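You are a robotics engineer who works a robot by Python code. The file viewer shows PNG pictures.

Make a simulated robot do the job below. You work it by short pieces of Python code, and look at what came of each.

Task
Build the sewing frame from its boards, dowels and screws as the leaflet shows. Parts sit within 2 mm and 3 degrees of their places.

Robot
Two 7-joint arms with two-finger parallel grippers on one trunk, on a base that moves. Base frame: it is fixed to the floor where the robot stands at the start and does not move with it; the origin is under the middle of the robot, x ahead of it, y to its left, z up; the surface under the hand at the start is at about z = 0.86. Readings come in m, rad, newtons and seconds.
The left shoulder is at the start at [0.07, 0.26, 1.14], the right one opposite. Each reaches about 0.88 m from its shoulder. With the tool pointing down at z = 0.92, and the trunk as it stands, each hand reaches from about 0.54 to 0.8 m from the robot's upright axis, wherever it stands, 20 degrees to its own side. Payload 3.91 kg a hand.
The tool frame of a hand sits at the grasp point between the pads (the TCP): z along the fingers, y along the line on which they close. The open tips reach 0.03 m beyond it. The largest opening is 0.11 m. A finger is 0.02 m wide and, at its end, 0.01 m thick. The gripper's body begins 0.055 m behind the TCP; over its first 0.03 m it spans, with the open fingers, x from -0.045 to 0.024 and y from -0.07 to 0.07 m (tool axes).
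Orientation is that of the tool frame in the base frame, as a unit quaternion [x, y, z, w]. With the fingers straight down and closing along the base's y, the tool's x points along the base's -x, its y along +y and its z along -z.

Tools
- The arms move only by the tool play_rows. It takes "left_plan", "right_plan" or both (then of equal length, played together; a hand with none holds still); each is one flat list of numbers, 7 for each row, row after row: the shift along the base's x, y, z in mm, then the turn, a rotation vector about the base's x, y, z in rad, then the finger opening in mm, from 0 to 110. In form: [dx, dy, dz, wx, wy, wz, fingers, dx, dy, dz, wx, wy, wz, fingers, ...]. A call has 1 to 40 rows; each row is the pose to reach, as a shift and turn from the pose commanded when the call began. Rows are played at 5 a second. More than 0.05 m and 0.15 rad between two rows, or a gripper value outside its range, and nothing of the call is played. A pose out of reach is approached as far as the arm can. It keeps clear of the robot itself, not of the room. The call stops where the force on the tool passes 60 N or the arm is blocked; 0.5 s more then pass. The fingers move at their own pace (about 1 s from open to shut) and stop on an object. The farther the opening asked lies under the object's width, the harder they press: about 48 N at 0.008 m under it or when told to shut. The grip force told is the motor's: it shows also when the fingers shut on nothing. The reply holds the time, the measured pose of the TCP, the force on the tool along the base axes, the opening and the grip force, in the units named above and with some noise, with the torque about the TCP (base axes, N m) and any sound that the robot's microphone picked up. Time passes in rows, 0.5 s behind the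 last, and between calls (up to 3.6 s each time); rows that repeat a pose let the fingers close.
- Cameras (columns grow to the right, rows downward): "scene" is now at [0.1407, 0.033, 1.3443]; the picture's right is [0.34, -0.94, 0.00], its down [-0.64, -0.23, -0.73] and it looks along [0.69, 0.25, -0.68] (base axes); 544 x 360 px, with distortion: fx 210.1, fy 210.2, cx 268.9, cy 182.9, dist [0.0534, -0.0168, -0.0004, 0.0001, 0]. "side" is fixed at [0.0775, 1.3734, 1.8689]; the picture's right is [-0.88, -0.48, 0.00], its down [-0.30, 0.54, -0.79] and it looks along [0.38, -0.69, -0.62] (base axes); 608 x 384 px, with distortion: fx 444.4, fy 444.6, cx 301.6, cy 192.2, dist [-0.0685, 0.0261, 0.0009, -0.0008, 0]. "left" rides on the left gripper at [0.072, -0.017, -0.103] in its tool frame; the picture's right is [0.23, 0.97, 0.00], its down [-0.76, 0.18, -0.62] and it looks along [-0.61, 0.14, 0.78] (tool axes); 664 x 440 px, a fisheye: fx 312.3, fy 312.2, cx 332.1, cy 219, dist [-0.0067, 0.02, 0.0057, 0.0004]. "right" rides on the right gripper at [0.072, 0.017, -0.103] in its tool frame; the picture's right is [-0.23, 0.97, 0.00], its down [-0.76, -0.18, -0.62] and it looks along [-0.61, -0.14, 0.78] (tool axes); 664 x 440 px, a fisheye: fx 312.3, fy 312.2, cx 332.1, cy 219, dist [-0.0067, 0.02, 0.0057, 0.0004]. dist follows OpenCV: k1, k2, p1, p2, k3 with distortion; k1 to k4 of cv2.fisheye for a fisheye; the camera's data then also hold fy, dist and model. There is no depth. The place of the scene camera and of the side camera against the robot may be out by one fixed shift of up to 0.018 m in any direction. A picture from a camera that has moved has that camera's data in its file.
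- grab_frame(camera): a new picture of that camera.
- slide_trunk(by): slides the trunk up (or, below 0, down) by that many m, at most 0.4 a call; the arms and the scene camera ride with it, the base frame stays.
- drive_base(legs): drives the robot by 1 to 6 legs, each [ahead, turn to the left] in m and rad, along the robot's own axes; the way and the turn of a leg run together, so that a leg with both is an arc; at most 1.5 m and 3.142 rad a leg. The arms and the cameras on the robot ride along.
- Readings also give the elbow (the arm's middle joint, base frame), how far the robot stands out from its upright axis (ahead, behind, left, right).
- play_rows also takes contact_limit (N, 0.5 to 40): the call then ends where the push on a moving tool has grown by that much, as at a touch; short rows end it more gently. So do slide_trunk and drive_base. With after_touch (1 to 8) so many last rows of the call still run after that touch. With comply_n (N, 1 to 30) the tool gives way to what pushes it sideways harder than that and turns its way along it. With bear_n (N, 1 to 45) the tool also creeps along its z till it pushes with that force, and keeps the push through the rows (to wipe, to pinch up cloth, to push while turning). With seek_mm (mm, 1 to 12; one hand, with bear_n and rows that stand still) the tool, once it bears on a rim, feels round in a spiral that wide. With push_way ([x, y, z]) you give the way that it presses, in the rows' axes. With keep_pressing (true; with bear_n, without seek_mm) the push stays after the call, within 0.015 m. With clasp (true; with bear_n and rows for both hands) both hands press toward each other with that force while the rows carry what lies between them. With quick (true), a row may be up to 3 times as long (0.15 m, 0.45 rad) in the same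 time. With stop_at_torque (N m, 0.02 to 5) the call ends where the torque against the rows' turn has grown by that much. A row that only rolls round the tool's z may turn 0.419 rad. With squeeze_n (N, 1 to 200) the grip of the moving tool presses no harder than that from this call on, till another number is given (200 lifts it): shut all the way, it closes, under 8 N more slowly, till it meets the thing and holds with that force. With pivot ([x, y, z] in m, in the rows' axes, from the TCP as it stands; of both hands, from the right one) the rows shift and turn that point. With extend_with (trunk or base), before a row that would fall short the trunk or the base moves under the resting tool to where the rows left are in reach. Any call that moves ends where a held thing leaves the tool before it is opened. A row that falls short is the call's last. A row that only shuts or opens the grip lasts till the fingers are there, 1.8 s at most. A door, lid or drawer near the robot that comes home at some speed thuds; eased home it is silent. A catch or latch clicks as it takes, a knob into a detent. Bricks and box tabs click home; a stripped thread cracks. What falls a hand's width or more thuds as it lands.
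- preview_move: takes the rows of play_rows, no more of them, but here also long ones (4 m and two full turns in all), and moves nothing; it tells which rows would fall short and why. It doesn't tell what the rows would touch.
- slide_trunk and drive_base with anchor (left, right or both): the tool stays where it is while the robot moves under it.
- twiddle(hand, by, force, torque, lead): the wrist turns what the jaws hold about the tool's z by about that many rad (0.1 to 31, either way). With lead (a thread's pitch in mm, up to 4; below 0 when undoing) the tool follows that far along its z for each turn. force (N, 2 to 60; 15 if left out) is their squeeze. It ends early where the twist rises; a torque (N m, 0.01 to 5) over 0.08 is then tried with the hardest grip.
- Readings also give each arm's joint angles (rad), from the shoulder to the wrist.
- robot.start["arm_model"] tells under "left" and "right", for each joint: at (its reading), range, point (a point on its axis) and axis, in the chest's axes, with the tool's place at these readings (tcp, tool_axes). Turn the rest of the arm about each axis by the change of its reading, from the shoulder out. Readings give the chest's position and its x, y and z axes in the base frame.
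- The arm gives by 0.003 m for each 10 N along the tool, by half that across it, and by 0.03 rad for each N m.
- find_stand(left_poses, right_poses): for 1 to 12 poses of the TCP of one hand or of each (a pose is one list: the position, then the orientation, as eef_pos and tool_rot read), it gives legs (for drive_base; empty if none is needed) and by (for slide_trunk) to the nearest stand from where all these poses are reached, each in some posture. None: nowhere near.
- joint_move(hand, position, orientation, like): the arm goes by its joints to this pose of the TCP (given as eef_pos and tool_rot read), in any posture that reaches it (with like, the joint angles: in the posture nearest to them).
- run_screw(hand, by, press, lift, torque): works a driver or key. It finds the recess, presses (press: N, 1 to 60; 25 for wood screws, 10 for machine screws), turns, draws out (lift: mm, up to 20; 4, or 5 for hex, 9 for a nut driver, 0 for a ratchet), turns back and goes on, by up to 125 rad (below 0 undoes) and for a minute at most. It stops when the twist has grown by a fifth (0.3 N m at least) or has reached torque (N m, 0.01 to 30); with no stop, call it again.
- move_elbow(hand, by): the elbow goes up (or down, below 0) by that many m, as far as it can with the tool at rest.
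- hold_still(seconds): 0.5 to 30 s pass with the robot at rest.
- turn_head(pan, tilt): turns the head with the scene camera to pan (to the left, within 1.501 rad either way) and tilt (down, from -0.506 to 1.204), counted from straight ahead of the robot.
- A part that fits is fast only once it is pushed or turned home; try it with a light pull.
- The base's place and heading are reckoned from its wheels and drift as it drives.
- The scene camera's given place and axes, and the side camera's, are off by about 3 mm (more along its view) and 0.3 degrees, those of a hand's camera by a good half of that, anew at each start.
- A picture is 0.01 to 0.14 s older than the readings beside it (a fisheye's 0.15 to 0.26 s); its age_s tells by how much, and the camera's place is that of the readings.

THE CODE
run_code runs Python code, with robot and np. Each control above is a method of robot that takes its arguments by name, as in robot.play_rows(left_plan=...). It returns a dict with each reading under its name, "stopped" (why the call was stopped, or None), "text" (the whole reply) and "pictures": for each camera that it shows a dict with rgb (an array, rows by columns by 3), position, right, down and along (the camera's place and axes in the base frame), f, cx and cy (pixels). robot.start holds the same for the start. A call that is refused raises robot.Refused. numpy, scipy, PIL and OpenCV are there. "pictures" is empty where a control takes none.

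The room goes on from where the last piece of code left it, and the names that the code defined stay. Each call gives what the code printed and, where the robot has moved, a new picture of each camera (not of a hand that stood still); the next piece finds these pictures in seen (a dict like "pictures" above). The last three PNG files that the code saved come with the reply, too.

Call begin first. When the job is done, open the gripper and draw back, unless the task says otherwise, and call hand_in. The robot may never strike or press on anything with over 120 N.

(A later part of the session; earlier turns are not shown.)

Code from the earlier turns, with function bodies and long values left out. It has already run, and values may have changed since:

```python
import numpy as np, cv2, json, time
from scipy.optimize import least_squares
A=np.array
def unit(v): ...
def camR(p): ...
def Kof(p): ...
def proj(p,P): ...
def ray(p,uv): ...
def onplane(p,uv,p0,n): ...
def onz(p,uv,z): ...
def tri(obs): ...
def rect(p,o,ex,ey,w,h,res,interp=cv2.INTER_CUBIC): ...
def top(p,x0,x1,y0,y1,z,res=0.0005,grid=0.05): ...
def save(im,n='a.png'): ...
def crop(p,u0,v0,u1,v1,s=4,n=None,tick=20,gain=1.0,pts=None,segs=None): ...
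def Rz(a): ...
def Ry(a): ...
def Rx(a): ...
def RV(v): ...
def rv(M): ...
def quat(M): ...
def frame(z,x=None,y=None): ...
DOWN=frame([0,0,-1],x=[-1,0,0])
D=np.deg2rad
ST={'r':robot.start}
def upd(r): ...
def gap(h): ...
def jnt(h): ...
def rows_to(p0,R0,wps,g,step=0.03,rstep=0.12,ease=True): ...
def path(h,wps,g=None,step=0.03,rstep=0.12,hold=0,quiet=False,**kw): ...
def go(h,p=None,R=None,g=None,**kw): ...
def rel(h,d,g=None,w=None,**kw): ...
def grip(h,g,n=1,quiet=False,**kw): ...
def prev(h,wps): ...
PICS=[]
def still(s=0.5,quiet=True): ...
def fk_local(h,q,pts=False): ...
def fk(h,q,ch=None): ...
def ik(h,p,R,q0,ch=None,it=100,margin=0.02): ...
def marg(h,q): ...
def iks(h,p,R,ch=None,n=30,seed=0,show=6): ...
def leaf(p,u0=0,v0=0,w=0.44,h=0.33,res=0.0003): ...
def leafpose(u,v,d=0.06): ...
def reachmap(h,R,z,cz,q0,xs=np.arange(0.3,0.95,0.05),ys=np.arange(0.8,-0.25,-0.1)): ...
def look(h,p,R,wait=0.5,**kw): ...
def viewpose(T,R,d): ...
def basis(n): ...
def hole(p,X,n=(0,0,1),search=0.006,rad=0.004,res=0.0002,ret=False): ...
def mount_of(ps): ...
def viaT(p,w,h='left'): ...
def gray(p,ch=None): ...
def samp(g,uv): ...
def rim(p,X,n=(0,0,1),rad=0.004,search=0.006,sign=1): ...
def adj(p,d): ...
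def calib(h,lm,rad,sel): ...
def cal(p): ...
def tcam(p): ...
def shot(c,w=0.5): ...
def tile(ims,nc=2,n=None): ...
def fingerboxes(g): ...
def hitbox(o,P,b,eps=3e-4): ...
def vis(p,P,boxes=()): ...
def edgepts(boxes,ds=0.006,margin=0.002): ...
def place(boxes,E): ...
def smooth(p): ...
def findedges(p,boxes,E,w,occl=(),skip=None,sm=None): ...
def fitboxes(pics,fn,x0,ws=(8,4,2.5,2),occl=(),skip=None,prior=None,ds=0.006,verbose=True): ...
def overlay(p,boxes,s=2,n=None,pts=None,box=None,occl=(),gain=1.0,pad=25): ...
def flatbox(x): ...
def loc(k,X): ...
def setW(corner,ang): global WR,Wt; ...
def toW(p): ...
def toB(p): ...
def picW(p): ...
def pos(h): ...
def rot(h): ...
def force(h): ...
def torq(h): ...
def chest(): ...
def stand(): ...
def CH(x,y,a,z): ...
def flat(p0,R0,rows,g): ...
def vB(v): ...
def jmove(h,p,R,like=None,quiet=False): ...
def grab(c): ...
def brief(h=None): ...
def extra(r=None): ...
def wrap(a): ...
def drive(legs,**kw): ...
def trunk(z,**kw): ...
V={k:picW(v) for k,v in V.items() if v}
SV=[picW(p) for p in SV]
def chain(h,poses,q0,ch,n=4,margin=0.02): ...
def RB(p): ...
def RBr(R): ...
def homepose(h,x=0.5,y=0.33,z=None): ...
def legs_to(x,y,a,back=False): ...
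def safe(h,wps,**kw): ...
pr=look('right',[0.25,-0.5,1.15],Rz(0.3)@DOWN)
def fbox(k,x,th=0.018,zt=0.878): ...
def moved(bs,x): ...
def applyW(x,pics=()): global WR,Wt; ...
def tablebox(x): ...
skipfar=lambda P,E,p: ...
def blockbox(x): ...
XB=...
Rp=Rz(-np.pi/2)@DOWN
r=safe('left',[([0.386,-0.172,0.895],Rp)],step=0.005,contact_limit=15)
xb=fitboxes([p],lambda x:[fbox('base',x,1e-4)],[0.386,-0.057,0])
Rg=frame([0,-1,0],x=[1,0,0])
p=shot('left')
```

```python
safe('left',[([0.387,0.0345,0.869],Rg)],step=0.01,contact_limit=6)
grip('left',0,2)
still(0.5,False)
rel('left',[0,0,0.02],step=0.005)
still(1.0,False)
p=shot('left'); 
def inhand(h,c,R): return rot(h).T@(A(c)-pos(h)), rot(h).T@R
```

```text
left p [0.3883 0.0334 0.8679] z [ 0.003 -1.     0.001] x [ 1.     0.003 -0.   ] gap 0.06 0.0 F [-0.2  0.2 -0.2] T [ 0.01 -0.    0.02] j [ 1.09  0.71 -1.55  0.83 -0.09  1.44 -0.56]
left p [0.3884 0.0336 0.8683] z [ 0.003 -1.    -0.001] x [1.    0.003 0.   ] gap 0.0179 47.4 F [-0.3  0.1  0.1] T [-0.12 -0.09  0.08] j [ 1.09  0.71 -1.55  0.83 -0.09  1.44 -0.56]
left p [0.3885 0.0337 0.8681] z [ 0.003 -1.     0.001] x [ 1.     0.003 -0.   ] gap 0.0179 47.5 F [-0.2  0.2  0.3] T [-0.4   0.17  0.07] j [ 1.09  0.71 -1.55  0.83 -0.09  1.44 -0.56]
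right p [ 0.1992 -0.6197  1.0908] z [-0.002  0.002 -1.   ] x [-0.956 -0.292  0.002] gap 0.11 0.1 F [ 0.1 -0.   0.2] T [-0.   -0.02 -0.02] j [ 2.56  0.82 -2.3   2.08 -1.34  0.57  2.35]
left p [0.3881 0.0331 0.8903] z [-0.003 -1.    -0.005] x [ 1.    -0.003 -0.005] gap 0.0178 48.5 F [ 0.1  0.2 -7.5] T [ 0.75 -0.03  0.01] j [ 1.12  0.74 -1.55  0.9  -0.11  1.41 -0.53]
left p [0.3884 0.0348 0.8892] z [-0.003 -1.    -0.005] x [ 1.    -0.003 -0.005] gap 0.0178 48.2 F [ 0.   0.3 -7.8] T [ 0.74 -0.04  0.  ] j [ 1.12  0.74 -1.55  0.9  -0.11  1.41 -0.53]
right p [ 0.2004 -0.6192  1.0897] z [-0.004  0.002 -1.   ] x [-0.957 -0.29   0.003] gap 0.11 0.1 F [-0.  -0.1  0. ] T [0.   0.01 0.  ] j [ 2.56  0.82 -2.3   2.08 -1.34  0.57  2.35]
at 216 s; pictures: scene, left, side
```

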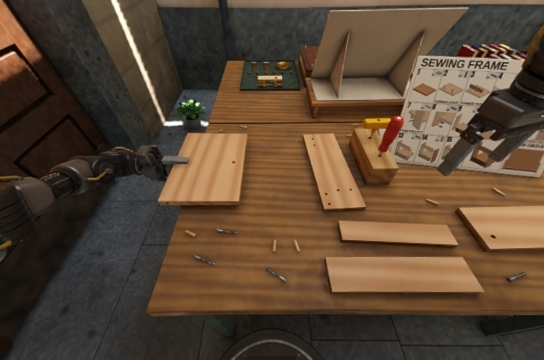

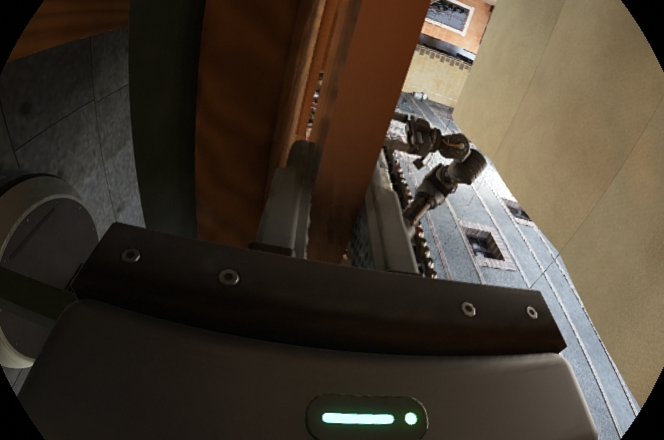

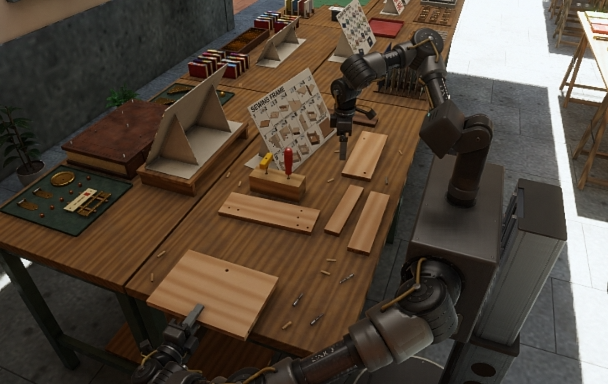

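```python
g0=A([0.388,0.034,0.869])
def rollpose(a,sg,clear=0.012): return (g0+A([0,0,clear+0.15*abs(np.sin(a))+0.009*abs(np.cos(a))-0.009]),Ry(sg*a)@Rg)
for sg in (1,-1):
    o,w=chain('left',[rollpose(a,sg) for a in np.linspace(0,np.pi,7)],jnt('left'),chest()); print(sg,w,np.round(o[3],2),np.round(o[-1],2))
```

```text
1 0.0 [ 1.26  0.82 -1.18  1.06 -0.92  1.24  0.65] [ 1.23  0.54 -1.66  0.49 -1.03  1.66  1.73]
-1 0.0 [ 1.38  0.88 -1.79  1.17  0.48  1.26 -1.47] [ 0.99  0.57 -1.55  0.56  0.97  1.59 -2.74]
at 216 s; pictures: none, as the robot has not moved
```

```python
safe('left',[rollpose(a,1) for a in np.linspace(0.1,np.pi/2,16)],step=0.012,rstep=0.06,contact_limit=12)
still(1.0); brief('left')
p=grab('left'); ps=grab('scene')
cb,Rb=A([0.3873-0.388,-0.0595-0.0336,0.869-0.8683]),np.eye(3)
HB=(Rg.T@cb,Rg.T)   # base in the hand
def held(h,H): return pos(h)+rot(h)@H[0],rot(h)@H[1]
c,R=held('left',HB); B=[(c,R,A([.15,.105,.009]))]
tile([overlay(p,B,1.5,box=(0,0,664,440)),overlay(ps,B,3)],2,'a.png');
```

```text
left p [0.3874 0.0318 1.0227] z [ 0.008 -1.     0.006] x [ 0.011 -0.006 -1.   ] gap 0.0178 48.4 F [ 0.8  0.3 -6.2] T [ 0.52 -0.06  0.1 ] j [ 1.23  0.83 -1.14  1.08 -0.92  1.22  0.66]
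left p [0.3875 0.0317 1.0228] z [ 0.007 -1.     0.005] x [ 0.01  -0.005 -1.   ] gap 0.0178 48.1 F [ 0.6  0.2 -6.6] T [ 0.52 -0.06  0.08] j [ 1.23  0.83 -1.15  1.08 -0.92  1.22  0.66]
at 225 s; pictures: scene, left, side, a.png
```

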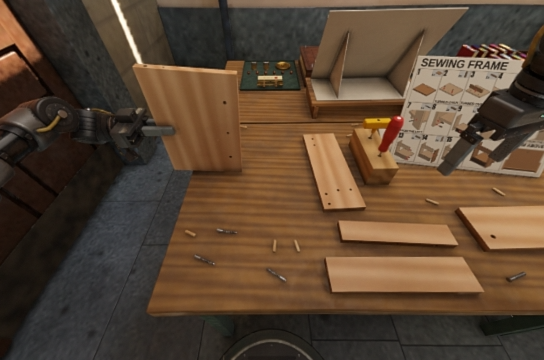

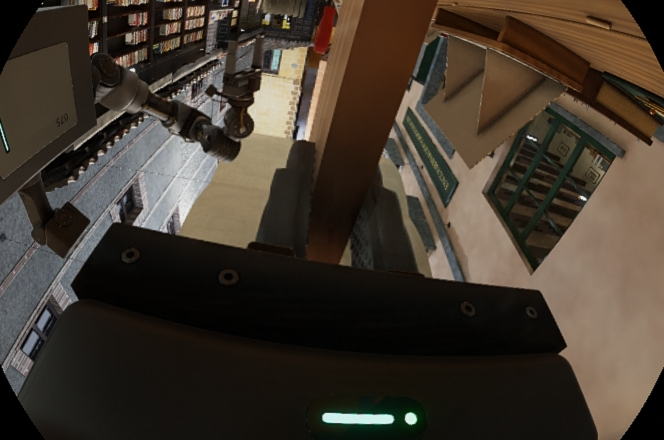

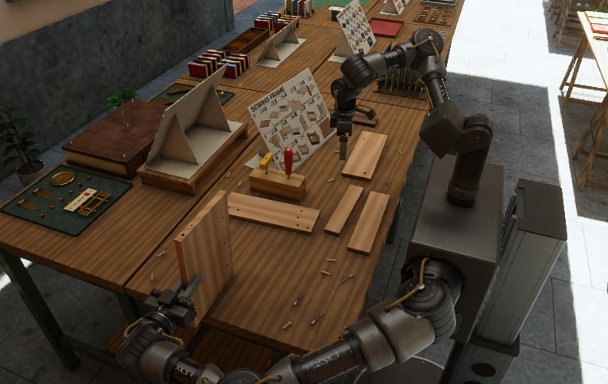

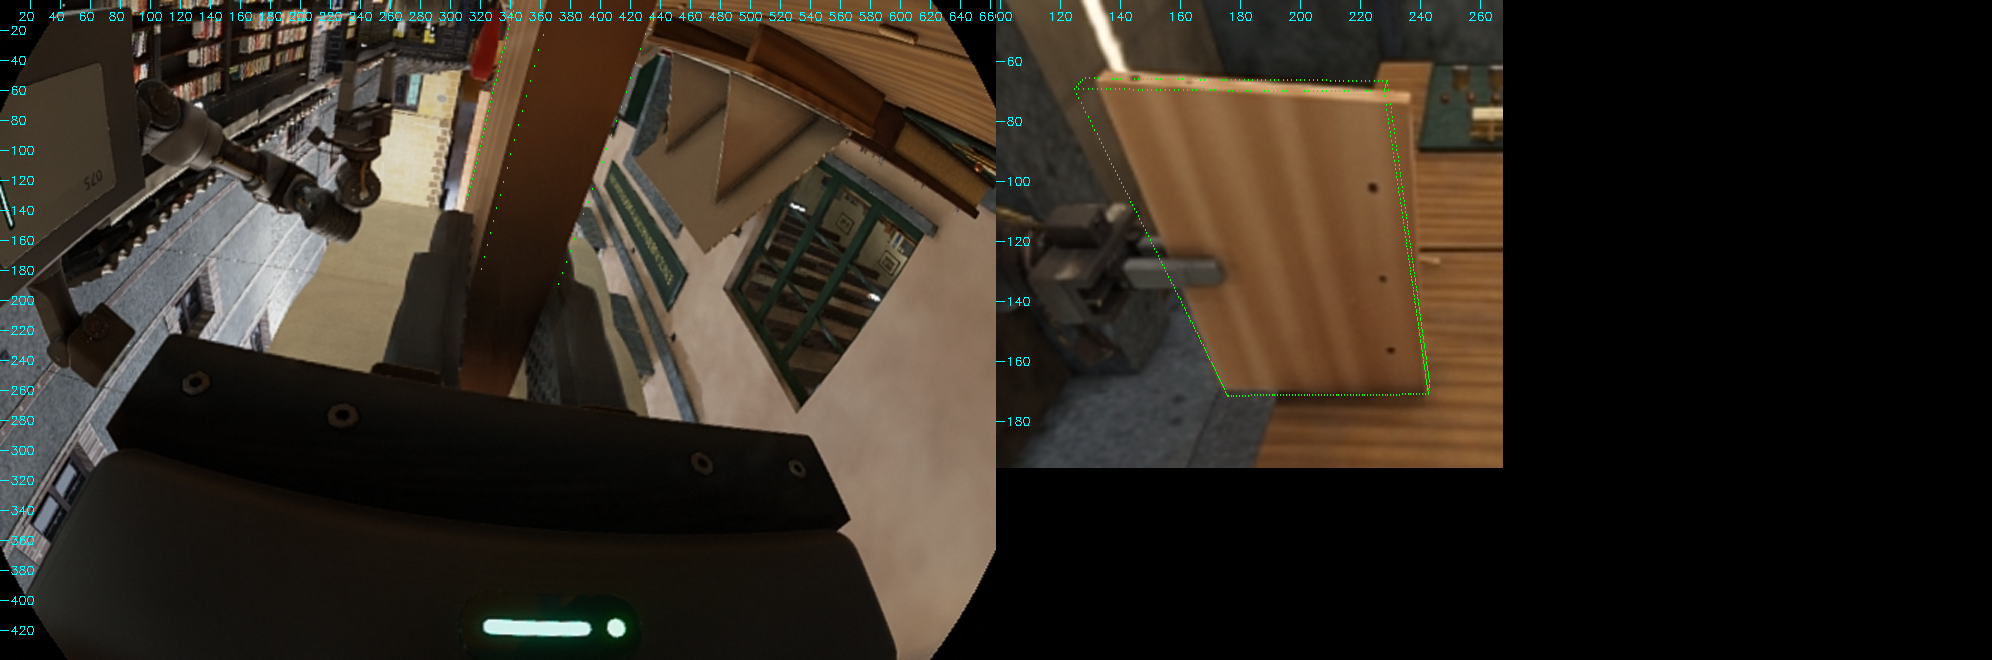

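```python
safe('left',[rollpose(a,1,0.011) for a in np.linspace(np.pi/2+0.08,np.pi,18)],step=0.012,rstep=0.06,contact_limit=12)
still(0.5); brief('left')
R180=Ry(np.pi)@Rg
r=go('left',g0+A([0,0,-0.001]),R180,step=0.002,contact_limit=9)
still(0.5); brief('left')
```

```text
left p [0.3891 0.0355 0.8791] z [-0.008 -1.     0.003] x [-1.     0.008  0.   ] gap 0.0178 48.0 F [ 0.   0.8 -7.3] T [ 0.73 -0.05  0.04] j [ 1.22  0.52 -1.69  0.47 -0.96  1.69  1.78]
left p [0.389  0.0358 0.8793] z [-0.008 -1.     0.003] x [-1.     0.008  0.   ] gap 0.0178 47.8 F [ 0.2 -0.2 -7.4] T [ 0.71 -0.06 -0.03] j [ 1.22  0.52 -1.69  0.47 -0.96  1.69  1.78]
left p [0.3869 0.0346 0.8688] z [ 0.002 -1.     0.001] x [-1.    -0.002  0.002] gap 0.0178 48.4 F [ 1.3  0.5 -6.1] T [ 0.65 -0.29  0.03] j [ 1.2   0.52 -1.68  0.45 -0.94  1.69  1.78]
left p [0.3867 0.0345 0.8688] z [ 0.002 -1.     0.001] x [-1.    -0.002  0.002] gap 0.0178 48.4 F [-0.2  0.7 -5. ] T [ 0.35 -0.28  0.11] j [ 1.2   0.52 -1.68  0.45 -0.94  1.69  1.78]
at 236 s; pictures: scene, left, side
```

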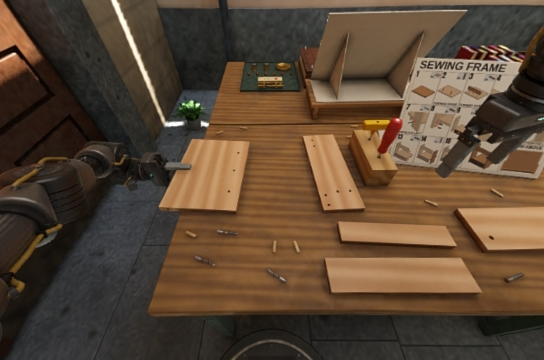

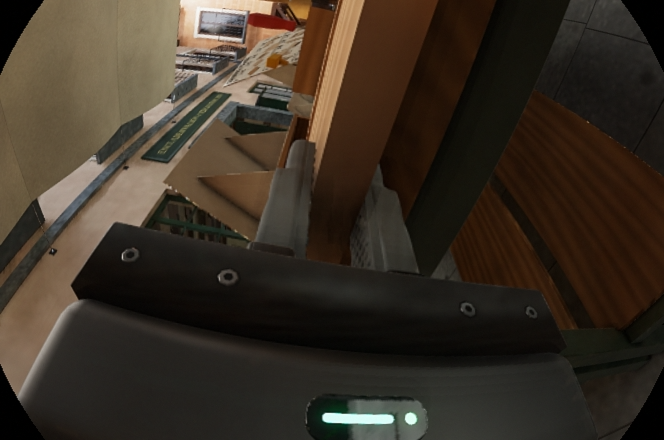

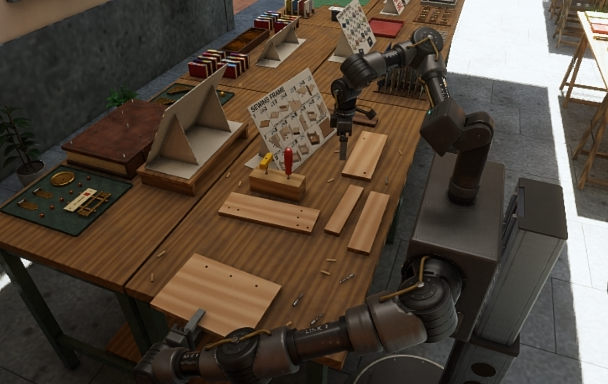

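```python
grip('left',45,2)
safe('left',[([0.387,0.12,0.869],R180),([0.36,0.14,1.0],R180)],step=0.02)
al=D(25)
def pickR(d,al):
    d=unit([d[0],d[1],0]); return frame(A([0,0,-1])*np.cos(al)+d*np.sin(al),x=-d)
def insR(th,al):
    d=A([np.cos(th),np.sin(th),0]); return frame(d*np.cos(al)+A([0,0,-1])*np.sin(al),x=[0,0,1])
for cz in (1.16,1.3):
    ch=CH(-0.231,-0.251,0,cz)
    for h in('right','left'):
        print(cz,h,'pick'); iks(h,[0.14,-0.32,0.89],pickR([-1,0],al),ch,n=12,show=1)
        for th in ((0.6,1.2) if h=='right' else (-0.3,-1.0)):
            for X in ([0.47,-0.125],[0.29,-0.125]):
                R=insR(th,al); print('  ins',th,X,end=' '); o=iks(h,A(X+[0.9])-R[:,2]*0.025,R,ch,n=12,show=1)
                if not o: print()
```

```text
left p [0.3867 0.0326 0.8675] z [ 0.003 -1.    -0.002] x [-1.    -0.003  0.006] gap 0.0446 0.0 F [ 0.1  0.7 -0.1] T [-0.01 -0.01  0.  ] j [ 1.2   0.52 -1.68  0.44 -0.94  1.69  1.78]
Traceback (most recent call last):
  File "code42", line 3, in <module>
    safe('left',[([0.387,0.12,0.869],R180),([0.36,0.14,1.0],R180)],step=0.02)
    ~~~~^^^^^^^^^^^^^^^^^^^^^^^^^^^^^^^^^^^^^^^^^^^^^^^^^^^^^^^^^^^^^^^^^^^^^
Exception: left hand would fall short: row 1 (row 1: the arm would meet the robot's body; short by 0.007 m and 0.0 rad; another posture of the arm reaches the last pose; with extend_with the robot looks for a place from which the rows are in reach)
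at 238 s; pictures: scene, left, side
```

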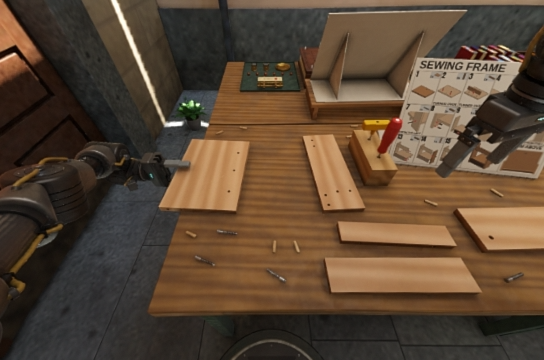

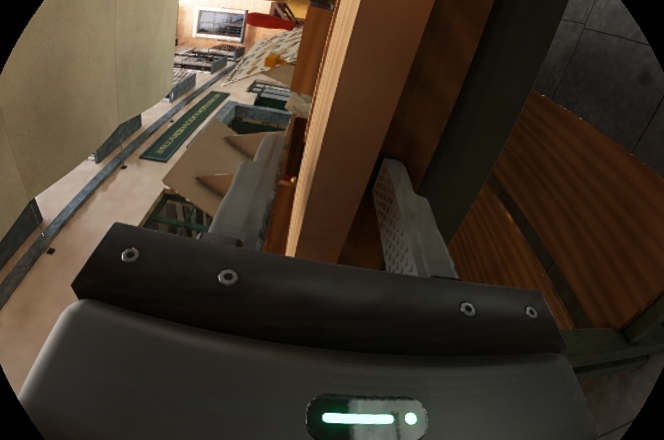

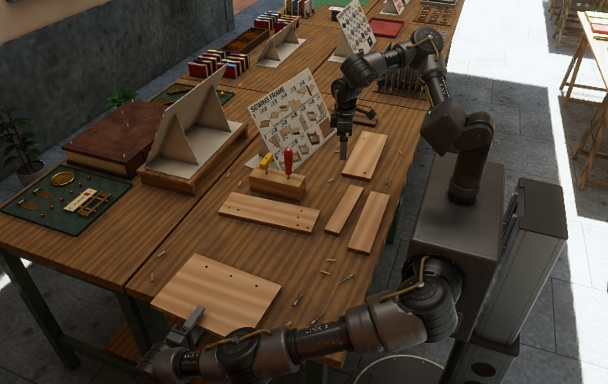

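```python
al=D(25)
def pickR(d,al):
    d=unit([d[0],d[1],0]); return frame(A([0,0,-1])*np.cos(al)+d*np.sin(al),x=-d)
def insR(th,al):
    d=A([np.cos(th),np.sin(th),0]); return frame(d*np.cos(al)+A([0,0,-1])*np.sin(al),x=[0,0,1])
for cz in (1.16,1.3):
    ch=CH(-0.231,-0.251,0,cz)
    for h in('right','left'):
        print(cz,h,'pick'); iks(h,[0.14,-0.32,0.89],pickR([-1,0],al),ch,n=12,show=1)
        for th in ((0.6,1.2) if h=='right' else (-0.3,-1.0)):
            for X in ([0.47,-0.125],[0.29,-0.125]):
                R=insR(th,al); print('  ins',th,X,end=' '); o=iks(h,A(X+[0.9])-R[:,2]*0.025,R,ch,n=12,show=1)
                if not o: print()
```

```text
1.16 right pick
[ 1.78  0.16 -1.96  1.91 -1.1   0.51  0.18] m 0.37 elbow [ 0.21 -0.54  1.23]
  ins 0.6 [0.47, -0.125] [ 1.01  0.07 -1.17  1.38 -0.26 -0.78 -2.03] m 0.47 elbow [ 0.17 -0.51  0.97]
  ins 0.6 [0.29, -0.125] [ 0.93  0.15 -1.5   1.97  0.23 -1.26 -2.19] m 0.54 elbow [ 0.14 -0.54  0.93]
  ins 1.2 [0.47, -0.125] [ 1.21  0.12 -1.27  1.04 -0.56  0.08 -2.1 ] m 0.52 elbow [ 0.2  -0.53  1.03]
  ins 1.2 [0.29, -0.125] [ 1.01  0.32 -1.27  1.85 -0.54 -0.45 -1.92] m 0.67 elbow [ 0.16 -0.6   0.97]
1.16 left pick
[ 1.77 -0.19 -1.94  1.57 -1.07  0.62  0.23] m 0.21 elbow [ 0.2  -0.09  1.22]
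  ins -0.3 [0.47, -0.125] [ 0.63  0.37 -0.61  1.78 -0.36 -0.97 -2.25] m 0.73 elbow [0.07 0.13 0.89]
  ins -0.3 [0.29, -0.125] [ 0.05 -0.06 -0.09  2.37 -0.58 -1.26 -2.73] m 0.14 elbow [-0.11 -0.02  0.78]
  ins -1.0 [0.47, -0.125] [ 1.1   0.66 -1.17  1.44 -0.56  0.09 -2.03] m 0.91 elbow [0.13 0.22 1.03]
  ins -1.0 [0.29, -0.125] [ 0.49  0.72 -0.46  2.14 -0.93 -0.31 -1.98] m 0.38 elbow [0.   0.25 0.91]
1.3 right pick
[ 1.46  0.12 -2.02  1.68 -1.13  0.28 -0.02] m 0.34 elbow [ 0.21 -0.53  1.24]
  ins 0.6 [0.47, -0.125] [ 0.8  -0.02 -1.2   1.05  0.03 -0.48 -2.32] m 0.38 elbow [ 0.12 -0.47  1.05]
  ins 0.6 [0.29, -0.125] [ 1.08  0.07 -2.12  1.66  0.59 -1.04 -1.9 ] m 0.44 elbow [ 0.17 -0.51  1.11]
  ins 1.2 [0.47, -0.125] [ 1.06 -0.05 -1.36  0.58 -0.41  0.35 -2.33] m 0.35 elbow [ 0.17 -0.46  1.12]
  ins 1.2 [0.29, -0.125] [ 0.76  0.28 -1.31  1.57 -0.32 -0.28 -2.3 ] m 0.68 elbow [ 0.1  -0.59  1.04]
1.3 left pick
[ 1.36 -0.22 -1.88  1.26 -1.29  0.32 -0.08] m 0.18 elbow [ 0.19 -0.1   1.21]
  ins -0.3 [0.47, -0.125] [ 0.65  0.45 -1.09  1.5   0.12 -0.65 -2.25] m 0.75 elbow [0.06 0.15 1.03]
  ins -0.3 [0.29, -0.125] [ 0.21  0.52 -1.04  2.04  0.59 -0.8  -2.8 ] m 0.20 elbow [-0.07  0.17  0.97]
  ins -1.0 [0.47, -0.125] [ 0.93  0.54 -1.23  1.13 -0.39  0.24 -2.26] m 0.75 elbow [0.12 0.18 1.1 ]
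  ins -1.0 [0.29, -0.125] [ 0.59  0.84 -1.16  1.85 -0.23 -0.12 -2.27] m 0.66 elbow [0.   0.27 1.08]
at 238 s; pictures: none, as the robot has not moved
```

```python
safe('left',[([0.387,0.0345,0.869],R180)],quiet=True); grip('left',0,2)
safe('right',[([0.25,-0.45,1.1],Rz(0.9)@DOWN),([0.34,-0.22,1.02],Rz(1.5)@DOWN)])
pa=shot('right')
pb=look('right',[0.30,-0.17,0.96],Rz(1.9)@DOWN)
al=D(22)
Rk=pickR([-1,0],al)
safe('right',[([0.2,-0.3,1.0],Rz(2.6)@DOWN),([0.165,-0.30,0.94],Rk)],g=40)
pc=shot('right')
tile([pa['rgb'],pb['rgb']],2,'a.png')
save(top(pc,0.09,0.19,-0.36,-0.22,0.864,0.00015,0.01),'b.png')
save(top(pa,0.2,0.58,-0.2,0.08,0.878,0.0004,0.02),'c.png')
```

```text
left p [0.3873 0.0359 0.8692] z [-0.006 -1.     0.   ] x [-1.     0.006  0.   ] gap 0.0177 48.0 F [-0.   0.2 -0.2] T [ 0.08 -0.03 -0.09] j [ 1.2   0.52 -1.69  0.44 -0.92  1.7   1.8 ]
right p [ 0.3386 -0.2178  1.0184] z [-0.005 -0.004 -1.   ] x [-0.069 -0.998  0.004] gap 0.11 0.0 F [-0.7  0.3 -0.7] T [-0.02  0.   -0.01] j [ 2.13 -0.24 -2.24  1.2  -0.98  0.79  1.56]
right p [ 0.1642 -0.3005  0.9403] z [-0.376  0.001 -0.927] x [ 0.927  0.004 -0.376] gap 0.0401 0.0 F [ 0.1 -0.  -0.6] T [0.02 0.02 0.01] j [ 2.06  0.05 -2.17  1.88 -0.78  0.67  0.26]
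at 248 s; pictures: scene, right, left, side, a.png, b.png, c.png
```

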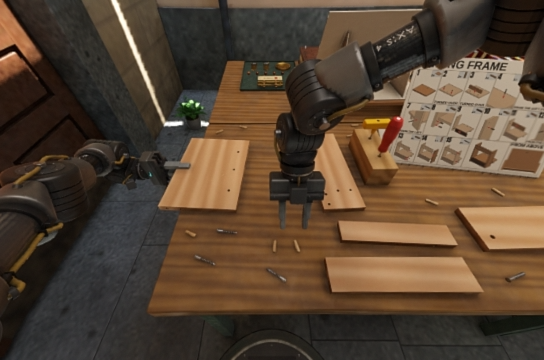

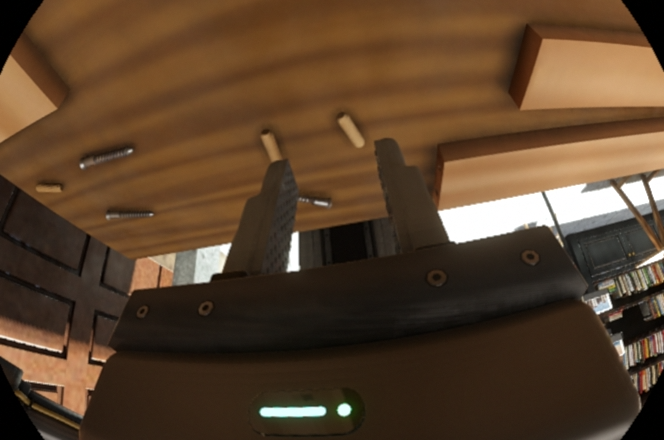

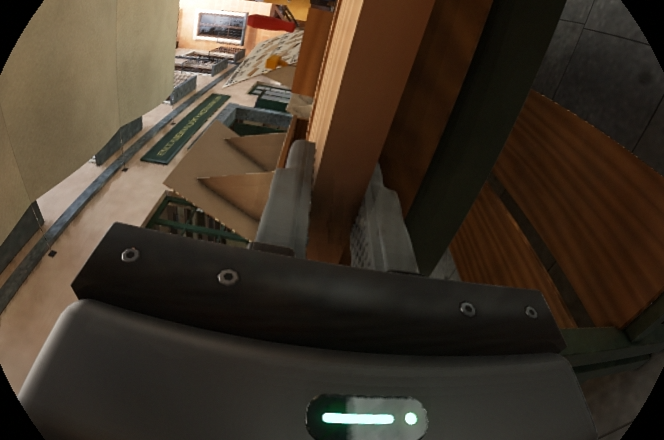

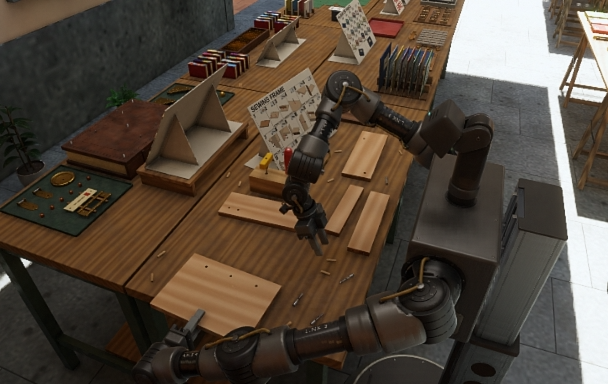

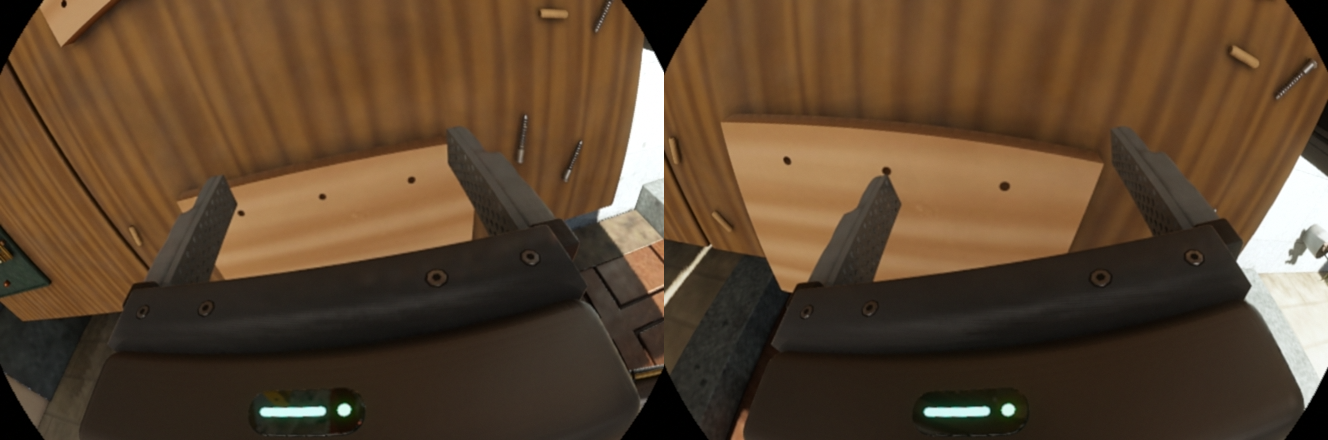

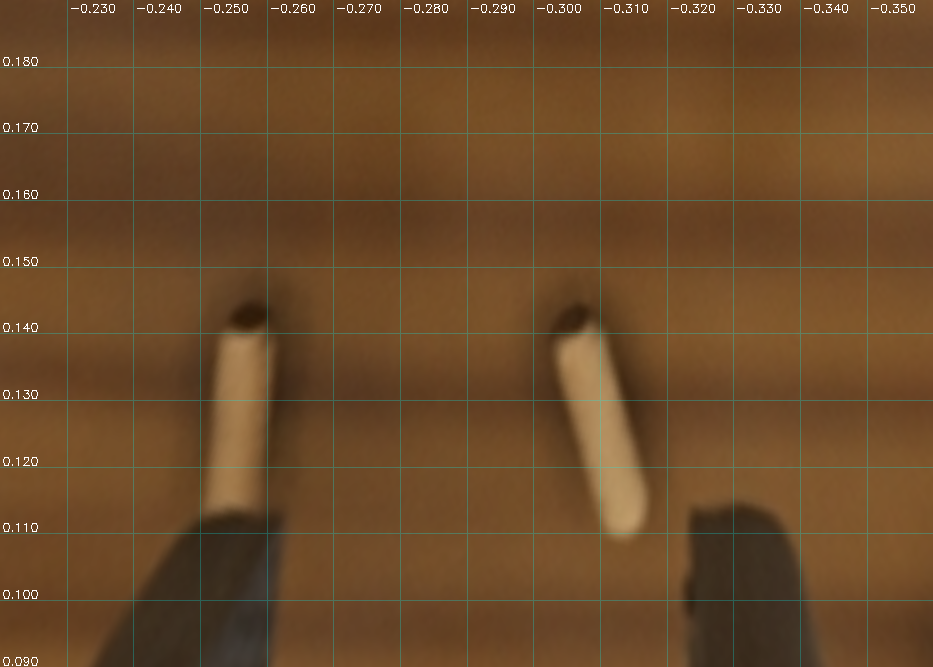

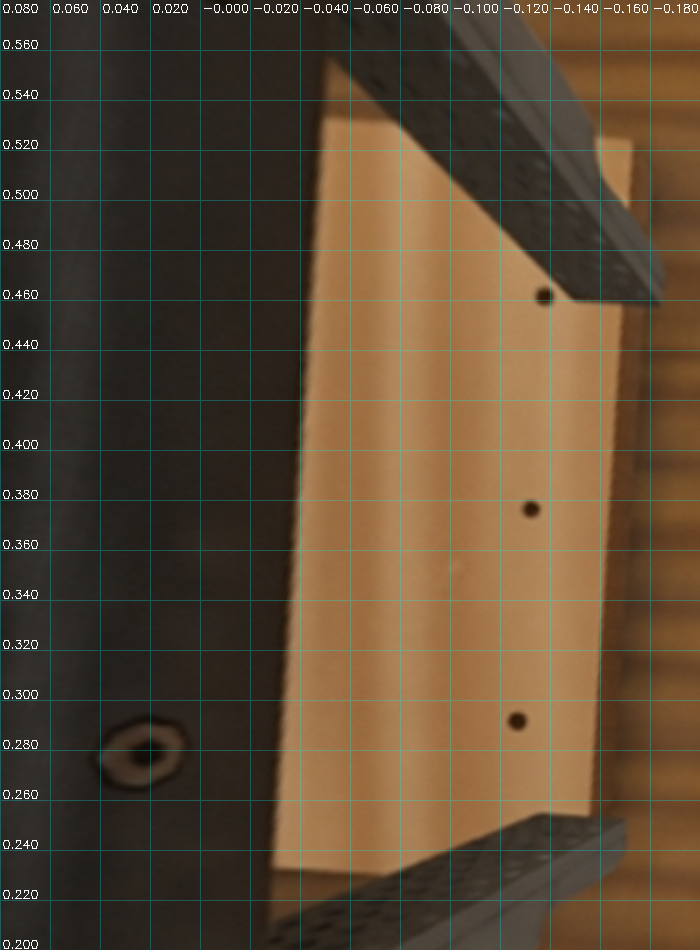

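```python
lib10=r'''
def cylcurves(p,c,d,prof):
    """prof: list of (s0,s1,r) side pieces along d from c; ends: list of (s,r,sign)"""
    sides,ends=prof; v=unit(c-p['position']); n=unit(np.cross(d,v)); m=np.cross(n,d)  # m: away from camera, across the axis
    P=[];T=[]
    for s0,s1,r in sides:
        for s in np.linspace(s0,s1,max(2,int(abs(s1-s0)/0.0015))):
            for sg in(-1,1): P.append(c+d*s+sg*r*n); T.append(d)
    for s,r,sg in ends:
        facing=(sg*d)@v<0; side=1 if facing else -1
        for a in np.linspace(-0.8,0.8,7):
            P.append(c+d*s+r*(side*m*np.cos(a)+n*np.sin(a))); T.append(-side*m*np.sin(a)+n*np.cos(a))
    return A(P),A(T)
DOWEL=([(-0.012,0.012,0.004)],[(-0.015,0.0032,-1),(0.015,0.0032,1)])
def edgesPT(p,P,T,ok,w,sm):
    idx=np.where(ok)[0]
    if not len(idx): return idx,np.zeros((0,2)),np.zeros((0,2)),np.zeros(0)
    uv=proj(p,P[idx]); t=proj(p,P[idx]+T[idx]*1e-4)-uv; t/=np.linalg.norm(t,axis=1)[:,None]+1e-12; n=np.c_[-t[:,1],t[:,0]]
    s=np.arange(-w-1,w+1.01,0.25); prof=0
    for o in (-1,0,1):
        q=(uv[:,None]+n[:,None]*s[None,:,None]+t[:,None]*o).astype(np.float32)
        prof=prof+cv2.remap(sm,q[...,0],q[...,1],cv2.INTER_CUBIC,borderMode=cv2.BORDER_REPLICATE)/3
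    prof=np.exp(prof); g=np.linalg.norm(prof[:,4:]-prof[:,:-4],axis=2); s=s[2:-2]
    gw=g*np.exp(-0.5*(s/(w*0.9))**2); k=np.clip(gw.argmax(1),1,len(s)-2); ar=np.arange(len(k))
    for _ in range(4): k=np.clip(k+(g[ar,k+1]>g[ar,k])*1-(g[ar,k-1]>g[ar,k])*1,1,len(s)-2)
    a,b,c=g[ar,k-1],g[ar,k],g[ar,k+1]; off=np.clip(0.5*(a-c)/(a-2*b+c-1e-9),-1,1)*0.25
    good=(b>3)&(k>1)&(k<len(s)-2)
    return idx[good],(uv+n*(s[k]+off)[:,None])[good],n[good],np.clip(b[good]/12,0.2,1)
def fitcyl(pics,fn,x0,prof,ws=(4,2.5,2),prior=None,usevis=True,verbose=True,skip=None):
    x=A(x0,float); sms=[smooth(p) for p in pics]
    for w in ws:
        F=[]
        for p,sm in zip(pics,sms):
            P,T=cylcurves(p,*fn(x),prof); ok=vis(p,P) if usevis else np.ones(len(P),bool)
            if skip is not None: ok&=~skip(P,p)
            F.append(edgesPT(p,P,T,ok,w,sm))
        def res(x):
            r=[((proj(p,cylcurves(p,*fn(x),prof)[0][i])-uv)*n).sum(1)*wt for p,(i,uv,n,wt) in zip(pics,F) if len(i)]
            if prior is not None: r.append((x-A(x0))/A(prior)*0.5)
            return np.concatenate(r)
        s=least_squares(res,x,loss='cauchy',f_scale=max(0.5,w/4),x_scale=0.001); x=s.x
    if verbose: print('n',[len(f[0]) for f in F],'med %.2f'%np.median(np.abs(s.fun)),'in %.2f'%np.mean(np.abs(s.fun)<0.8))
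    return x
def showcyl(p,c,d,prof,s=6,pad=22,pts=None,gain=1.0):
    P,T=cylcurves(p,c,d,prof); uv=proj(p,P); lo=uv.min(0)-pad; hi=uv.max(0)+pad
    im=crop(p,lo[0],lo[1],hi[0],hi[1],s,gain=gain,pts=None if pts is None else proj(p,A(pts,float))); u0,v0=max(int(lo[0]),0),max(int(lo[1]),0)
    for q in uv: cv2.circle(im,(int(round((q[0]-u0+.5)*s-.5)),int(round((q[1]-v0+.5)*s-.5))),1,(0,255,0),-1)
    return im
def lying(x,z=0.864): return A([x[0],x[1],z]),A([np.cos(x[2]),np.sin(x[2]),0])
'''
open('lib10.py','w').write(lib10); exec(lib10)
x=fitcyl([pc],lying,[0.127,-0.31,np.arctan2(-0.0075,-0.029)],DOWEL); print(x); xd=x
im1=showcyl(pc,*lying(x),DOWEL)
tp=tcam(V['dark'])
im2=rect(tp,[0.02,-0.055,0.04],[-1,0,0],[0,0,-1],0.04,0.09,0.00015).copy()
im3=rect(tp,[0.02,0.055,0.04],[-1,0,0],[0,0,-1],0.04,0.09,0.00015).copy()
for im in (im2,im3):
    im[:]=(255*(im/255.)**0.6).astype(np.uint8)
    cv2.rectangle(im,(int(0.01/0.00015),int(0.01/0.00015)),(int(0.03/0.00015),int(0.07/0.00015)),(0,255,0),1)
tile([im1,im2,im3],3,'a.png')
```

```text
n [46] med 0.41 in 0.72
[ 0.1273 -0.3098 -2.9045]
at 248 s; pictures: a.png
```

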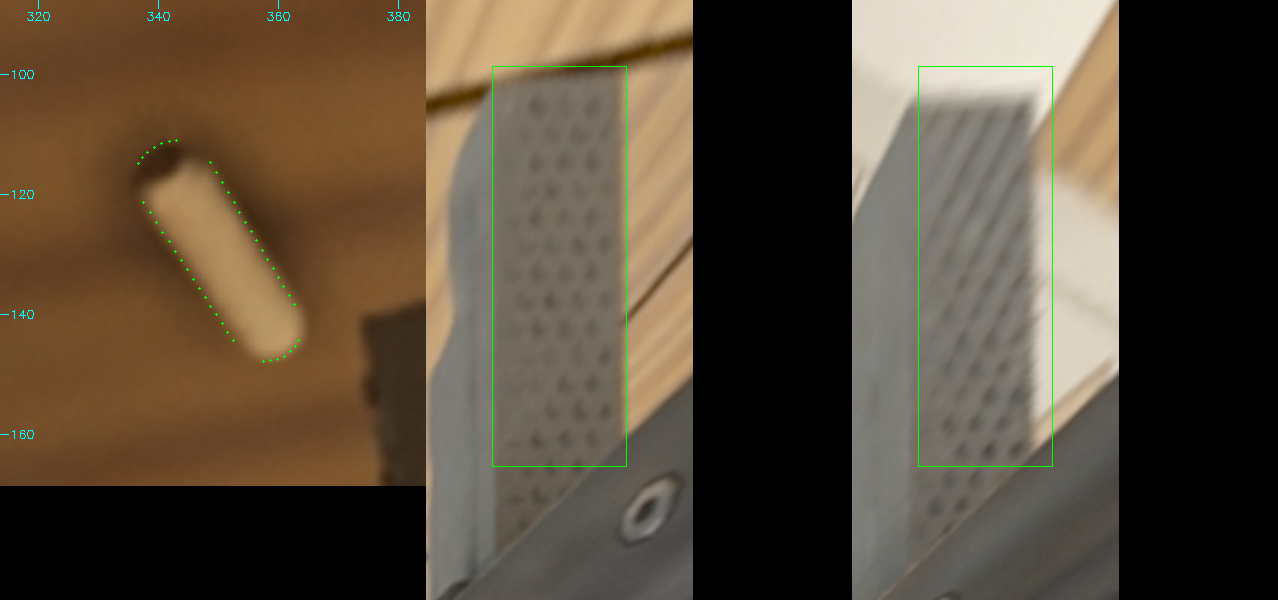

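```python
lib11=r'''
def settle(h,p,R,tol=0.0008,n=3,**kw):
    for i in range(n):
        if np.linalg.norm(pos(h)-p)<tol and np.linalg.norm(rv(rot(h)@R.T))<0.006: break
        go(h,p,R,quiet=True,**kw)
        if ST['r']['stopped']: break
def pickR(d,al):
    d=unit([d[0],d[1],0]); return frame(A([0,0,-1])*np.cos(al)+d*np.sin(al),x=-d)
def insR(th,al):
    d=A([np.cos(th),np.sin(th),0]); return frame(d*np.cos(al)+A([0,0,-1])*np.sin(al),x=[0,0,1])
def pickpose(c,d,al,off=-0.013,zs=0.86):
    """the finger's camera-side corner goes 'off' along d from the middle c"""
    R=pickR(d,al); K=A(c)+A(d)*off; K[2]=zs+0.0006
    return K-R@A([0.01,0,0.03]),R
def pick_small(h,c,d,al,off,prof,zc=0.864,g=28,zs=0.86):
    P,R=pickpose(c,d,al,off,zs)
    safe(h,[(P+A([0,0,0.022])-A(d)*0.008,R)],g=g,quiet=True,step=0.02)
    p=shot(h); x=fitcyl([p],lambda x:lying(x,zc),[c[0],c[1],np.arctan2(d[1],d[0])],prof,prior=[.003,.003,.1]); c,d=lying(x,zc); print('refit',x)
    im=showcyl(p,c,d,prof)
    P,R=pickpose(c,d,al,off,zs)
    safe(h,[(P+A([0,0,0.006]),R)],quiet=True,step=0.008); settle(h,P+A([0,0,0.006]),R)
    go(h,P+A([0,0,-0.004]),R,step=0.0015,contact_limit=2.5,quiet=True); print('touch',np.round((pos(h)-P)*1000,1),bool(ST['r']['stopped']),np.round(force(h),1))
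    if force(h)[2]>1.0: rel(h,[0,0,0.0004],quiet=True)
    grip(h,0,2,quiet=True); print('gap',gap(h),np.round(force(h),1))
    H=(rot(h).T@(c-pos(h)),rot(h).T@d)
    rel(h,[0,0,0.05],step=0.01,quiet=True)
    return H,im
'''
open('lib11.py','w').write(lib11); exec(lib11)
HD,im=pick_small('right',*lying(xd),al,-0.013,DOWEL)
print(HD); brief('right')
p=shot('right'); tp=tcam(p)
tile([im,showcyl(tp,HD[0]*A([1,0,1]),HD[1],DOWEL,s=8,pad=35,gain=1.5)],2,'a.png')
```

```text
n [46] med 0.33 in 0.82
refit [ 0.1285 -0.3092 -2.9012]
touch [ 0.4  0.6 -0.3] True [-0.3  1.1  1.6]
gap 0.0062 [0.1 0.  0.2]
(array([-0.0037,  0.0012,  0.0297]), array([-0.9278,  0.009 ,  0.373 ]))
right p [ 0.1415 -0.3052  0.9418] z [-0.364 -0.083 -0.928] x [ 0.903  0.214 -0.373] gap 0.0062 48.1 F [-0.6 -0.  -0.1] T [-0.   -0.01  0.02] j [ 2.09  0.   -2.17  1.95 -0.79  0.66  0.11]
at 258 s; pictures: scene, right, side, a.png
```

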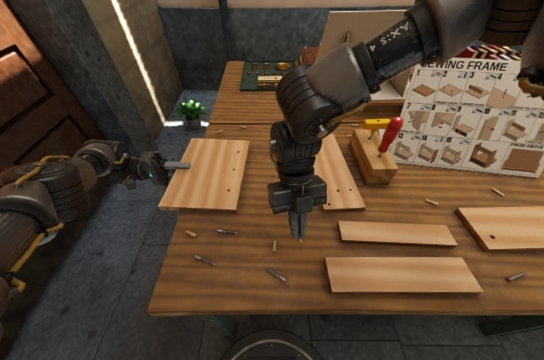

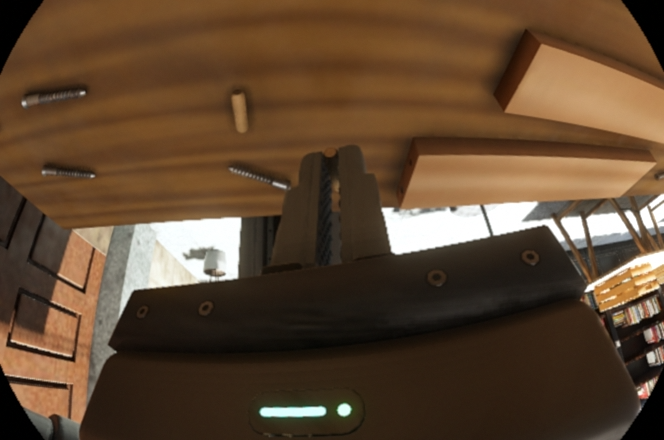

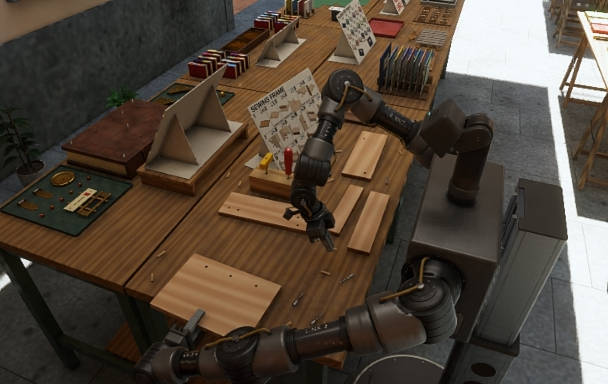

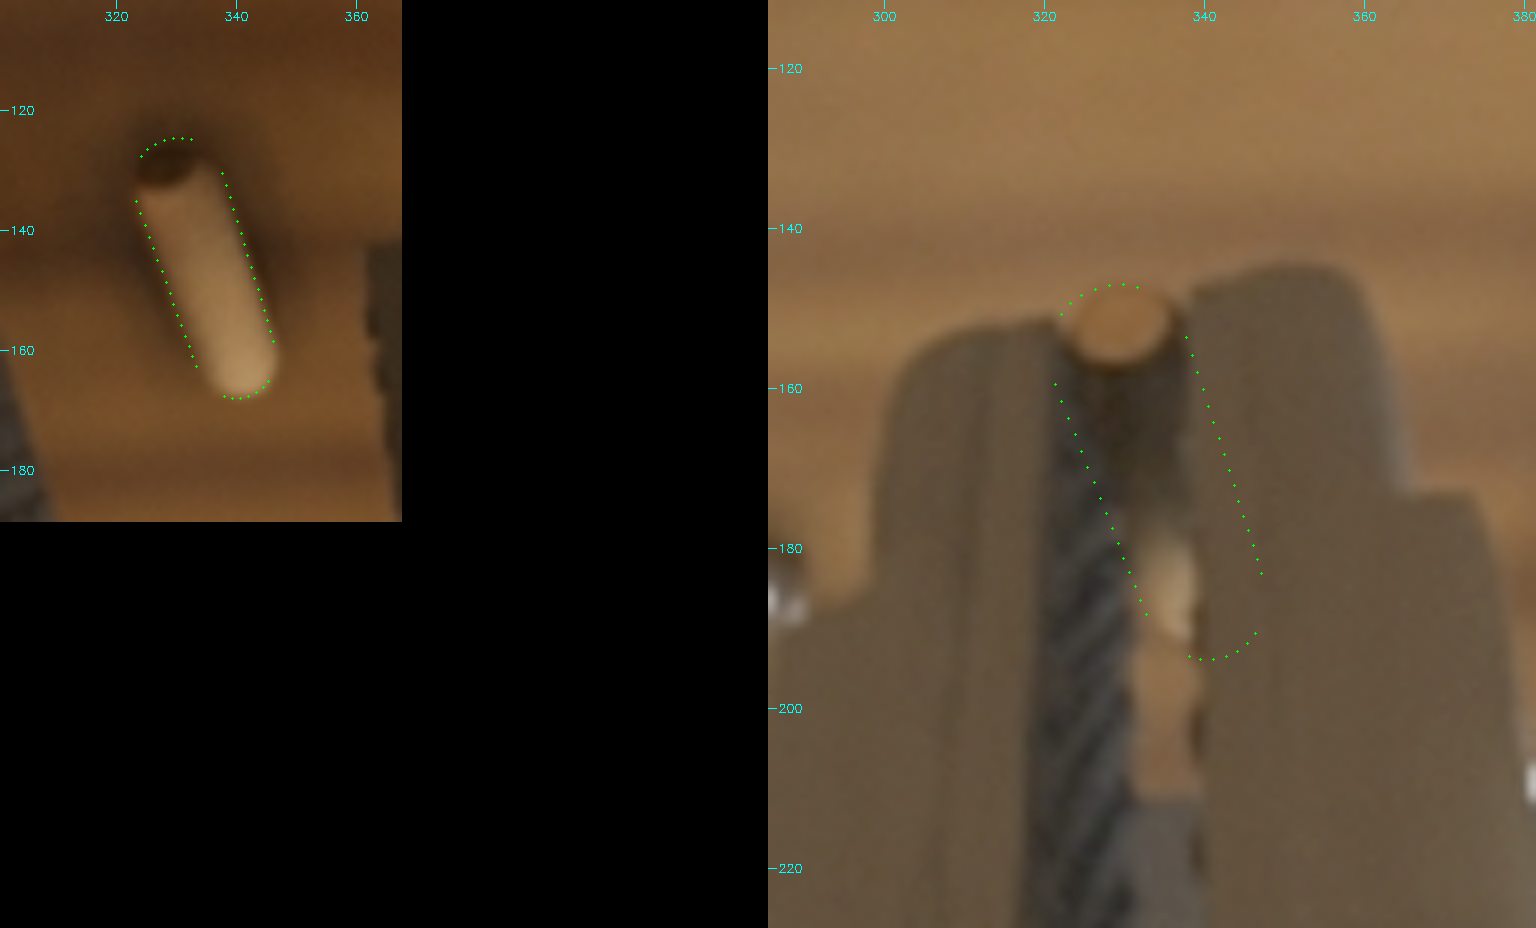

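```python
def elbow(h): return toW(ST['r'][h+'_elbow'])
HD=(A([HD[0][0],0,HD[0][2]]),unit(HD[1]*A([1,0,1])))
def alignR(H,th,ax=(0,0,-1)):
    """tool orientation that puts the held pin's axis on ax, tool pointing toward heading th"""
    a=np.arctan2(H[1][2],-H[1][0]); return insR(th,a)
hf=A([0.462,-0.138,0.878]); hn=A([0.2915,-0.127,0.878])
Ri=alignR(HD,1.1); tip=HD[0]+0.015*HD[1]; print(Ri@HD[1])
dh=A([np.cos(1.1),np.sin(1.1),0])
P=hf-dh*0.03+A([0,0,0.01])-Ri@tip
safe('right',[([0.2,-0.3,1.02],None),([0.33,-0.25,1.03],Rz(0.6)@Ry(-0.8)@Rk),(P+A([0,0,0.08]),Ri)]); print(elbow('right'))
```

```text
[ 0.  0. -1.]
right p [ 0.4375 -0.1891  0.9981] z [ 0.421  0.825 -0.377] x [0.17  0.337 0.926] gap 0.0062 48.2 F [-0.2 -0.8  0.7] T [-0.   -0.02 -0.02] j [ 1.74  0.26 -2.15  1.48  0.12 -0.04 -1.32]
[ 0.2098 -0.581   1.2046]
at 263 s; pictures: scene, right, side
```

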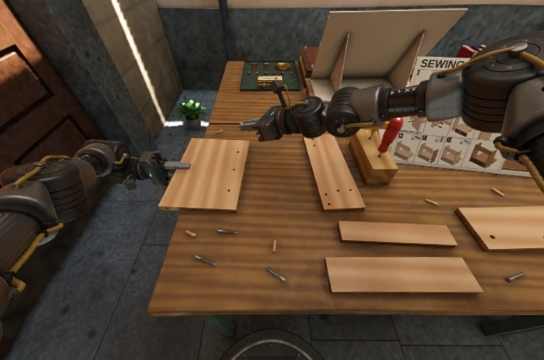

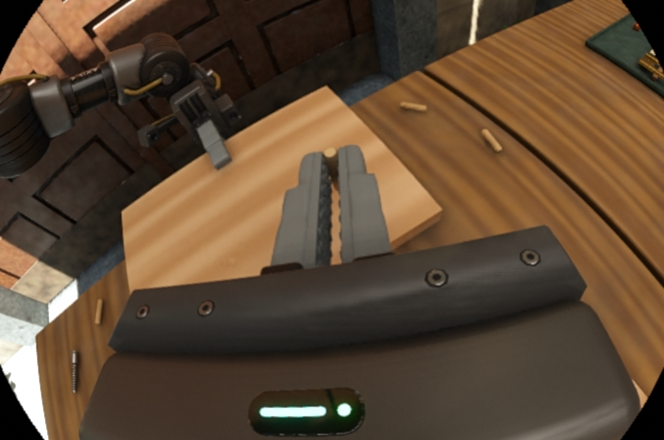

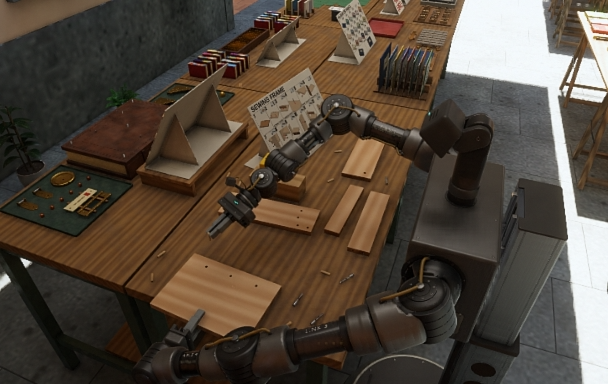

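```python
safe('right',[(P,Ri)],step=0.015,contact_limit=5); settle('right',P,Ri); print(elbow('right'))
p=shot('right'); uv,Xh,dia,e=rim(p,hf,search=0.004); print(uv,Xh,dia,e)
tp=tcam(p)
pl=grab('left')
tile([crop(p,260,70,400,220,6,pts=[uv]),crop(pl,200,0,400,200,4.5,gain=1.3)],2,'a.png')
```

```text
right p [ 0.4376 -0.1857  0.9177] z [ 0.421  0.825 -0.377] x [0.17  0.337 0.926] gap 0.0062 48.3 F [ 0.5 -0.4 -0.4] T [-0.01 -0.01  0.  ] j [ 1.58  0.23 -2.15  1.4   0.17 -0.04 -1.44]
[ 0.2159 -0.5784  1.1403]
[334.6279 157.6318] [ 0.461  -0.1351  0.878 ] 0.005471678340739752 0.7022976189276728
at 269 s; pictures: scene, right, side, a.png
```

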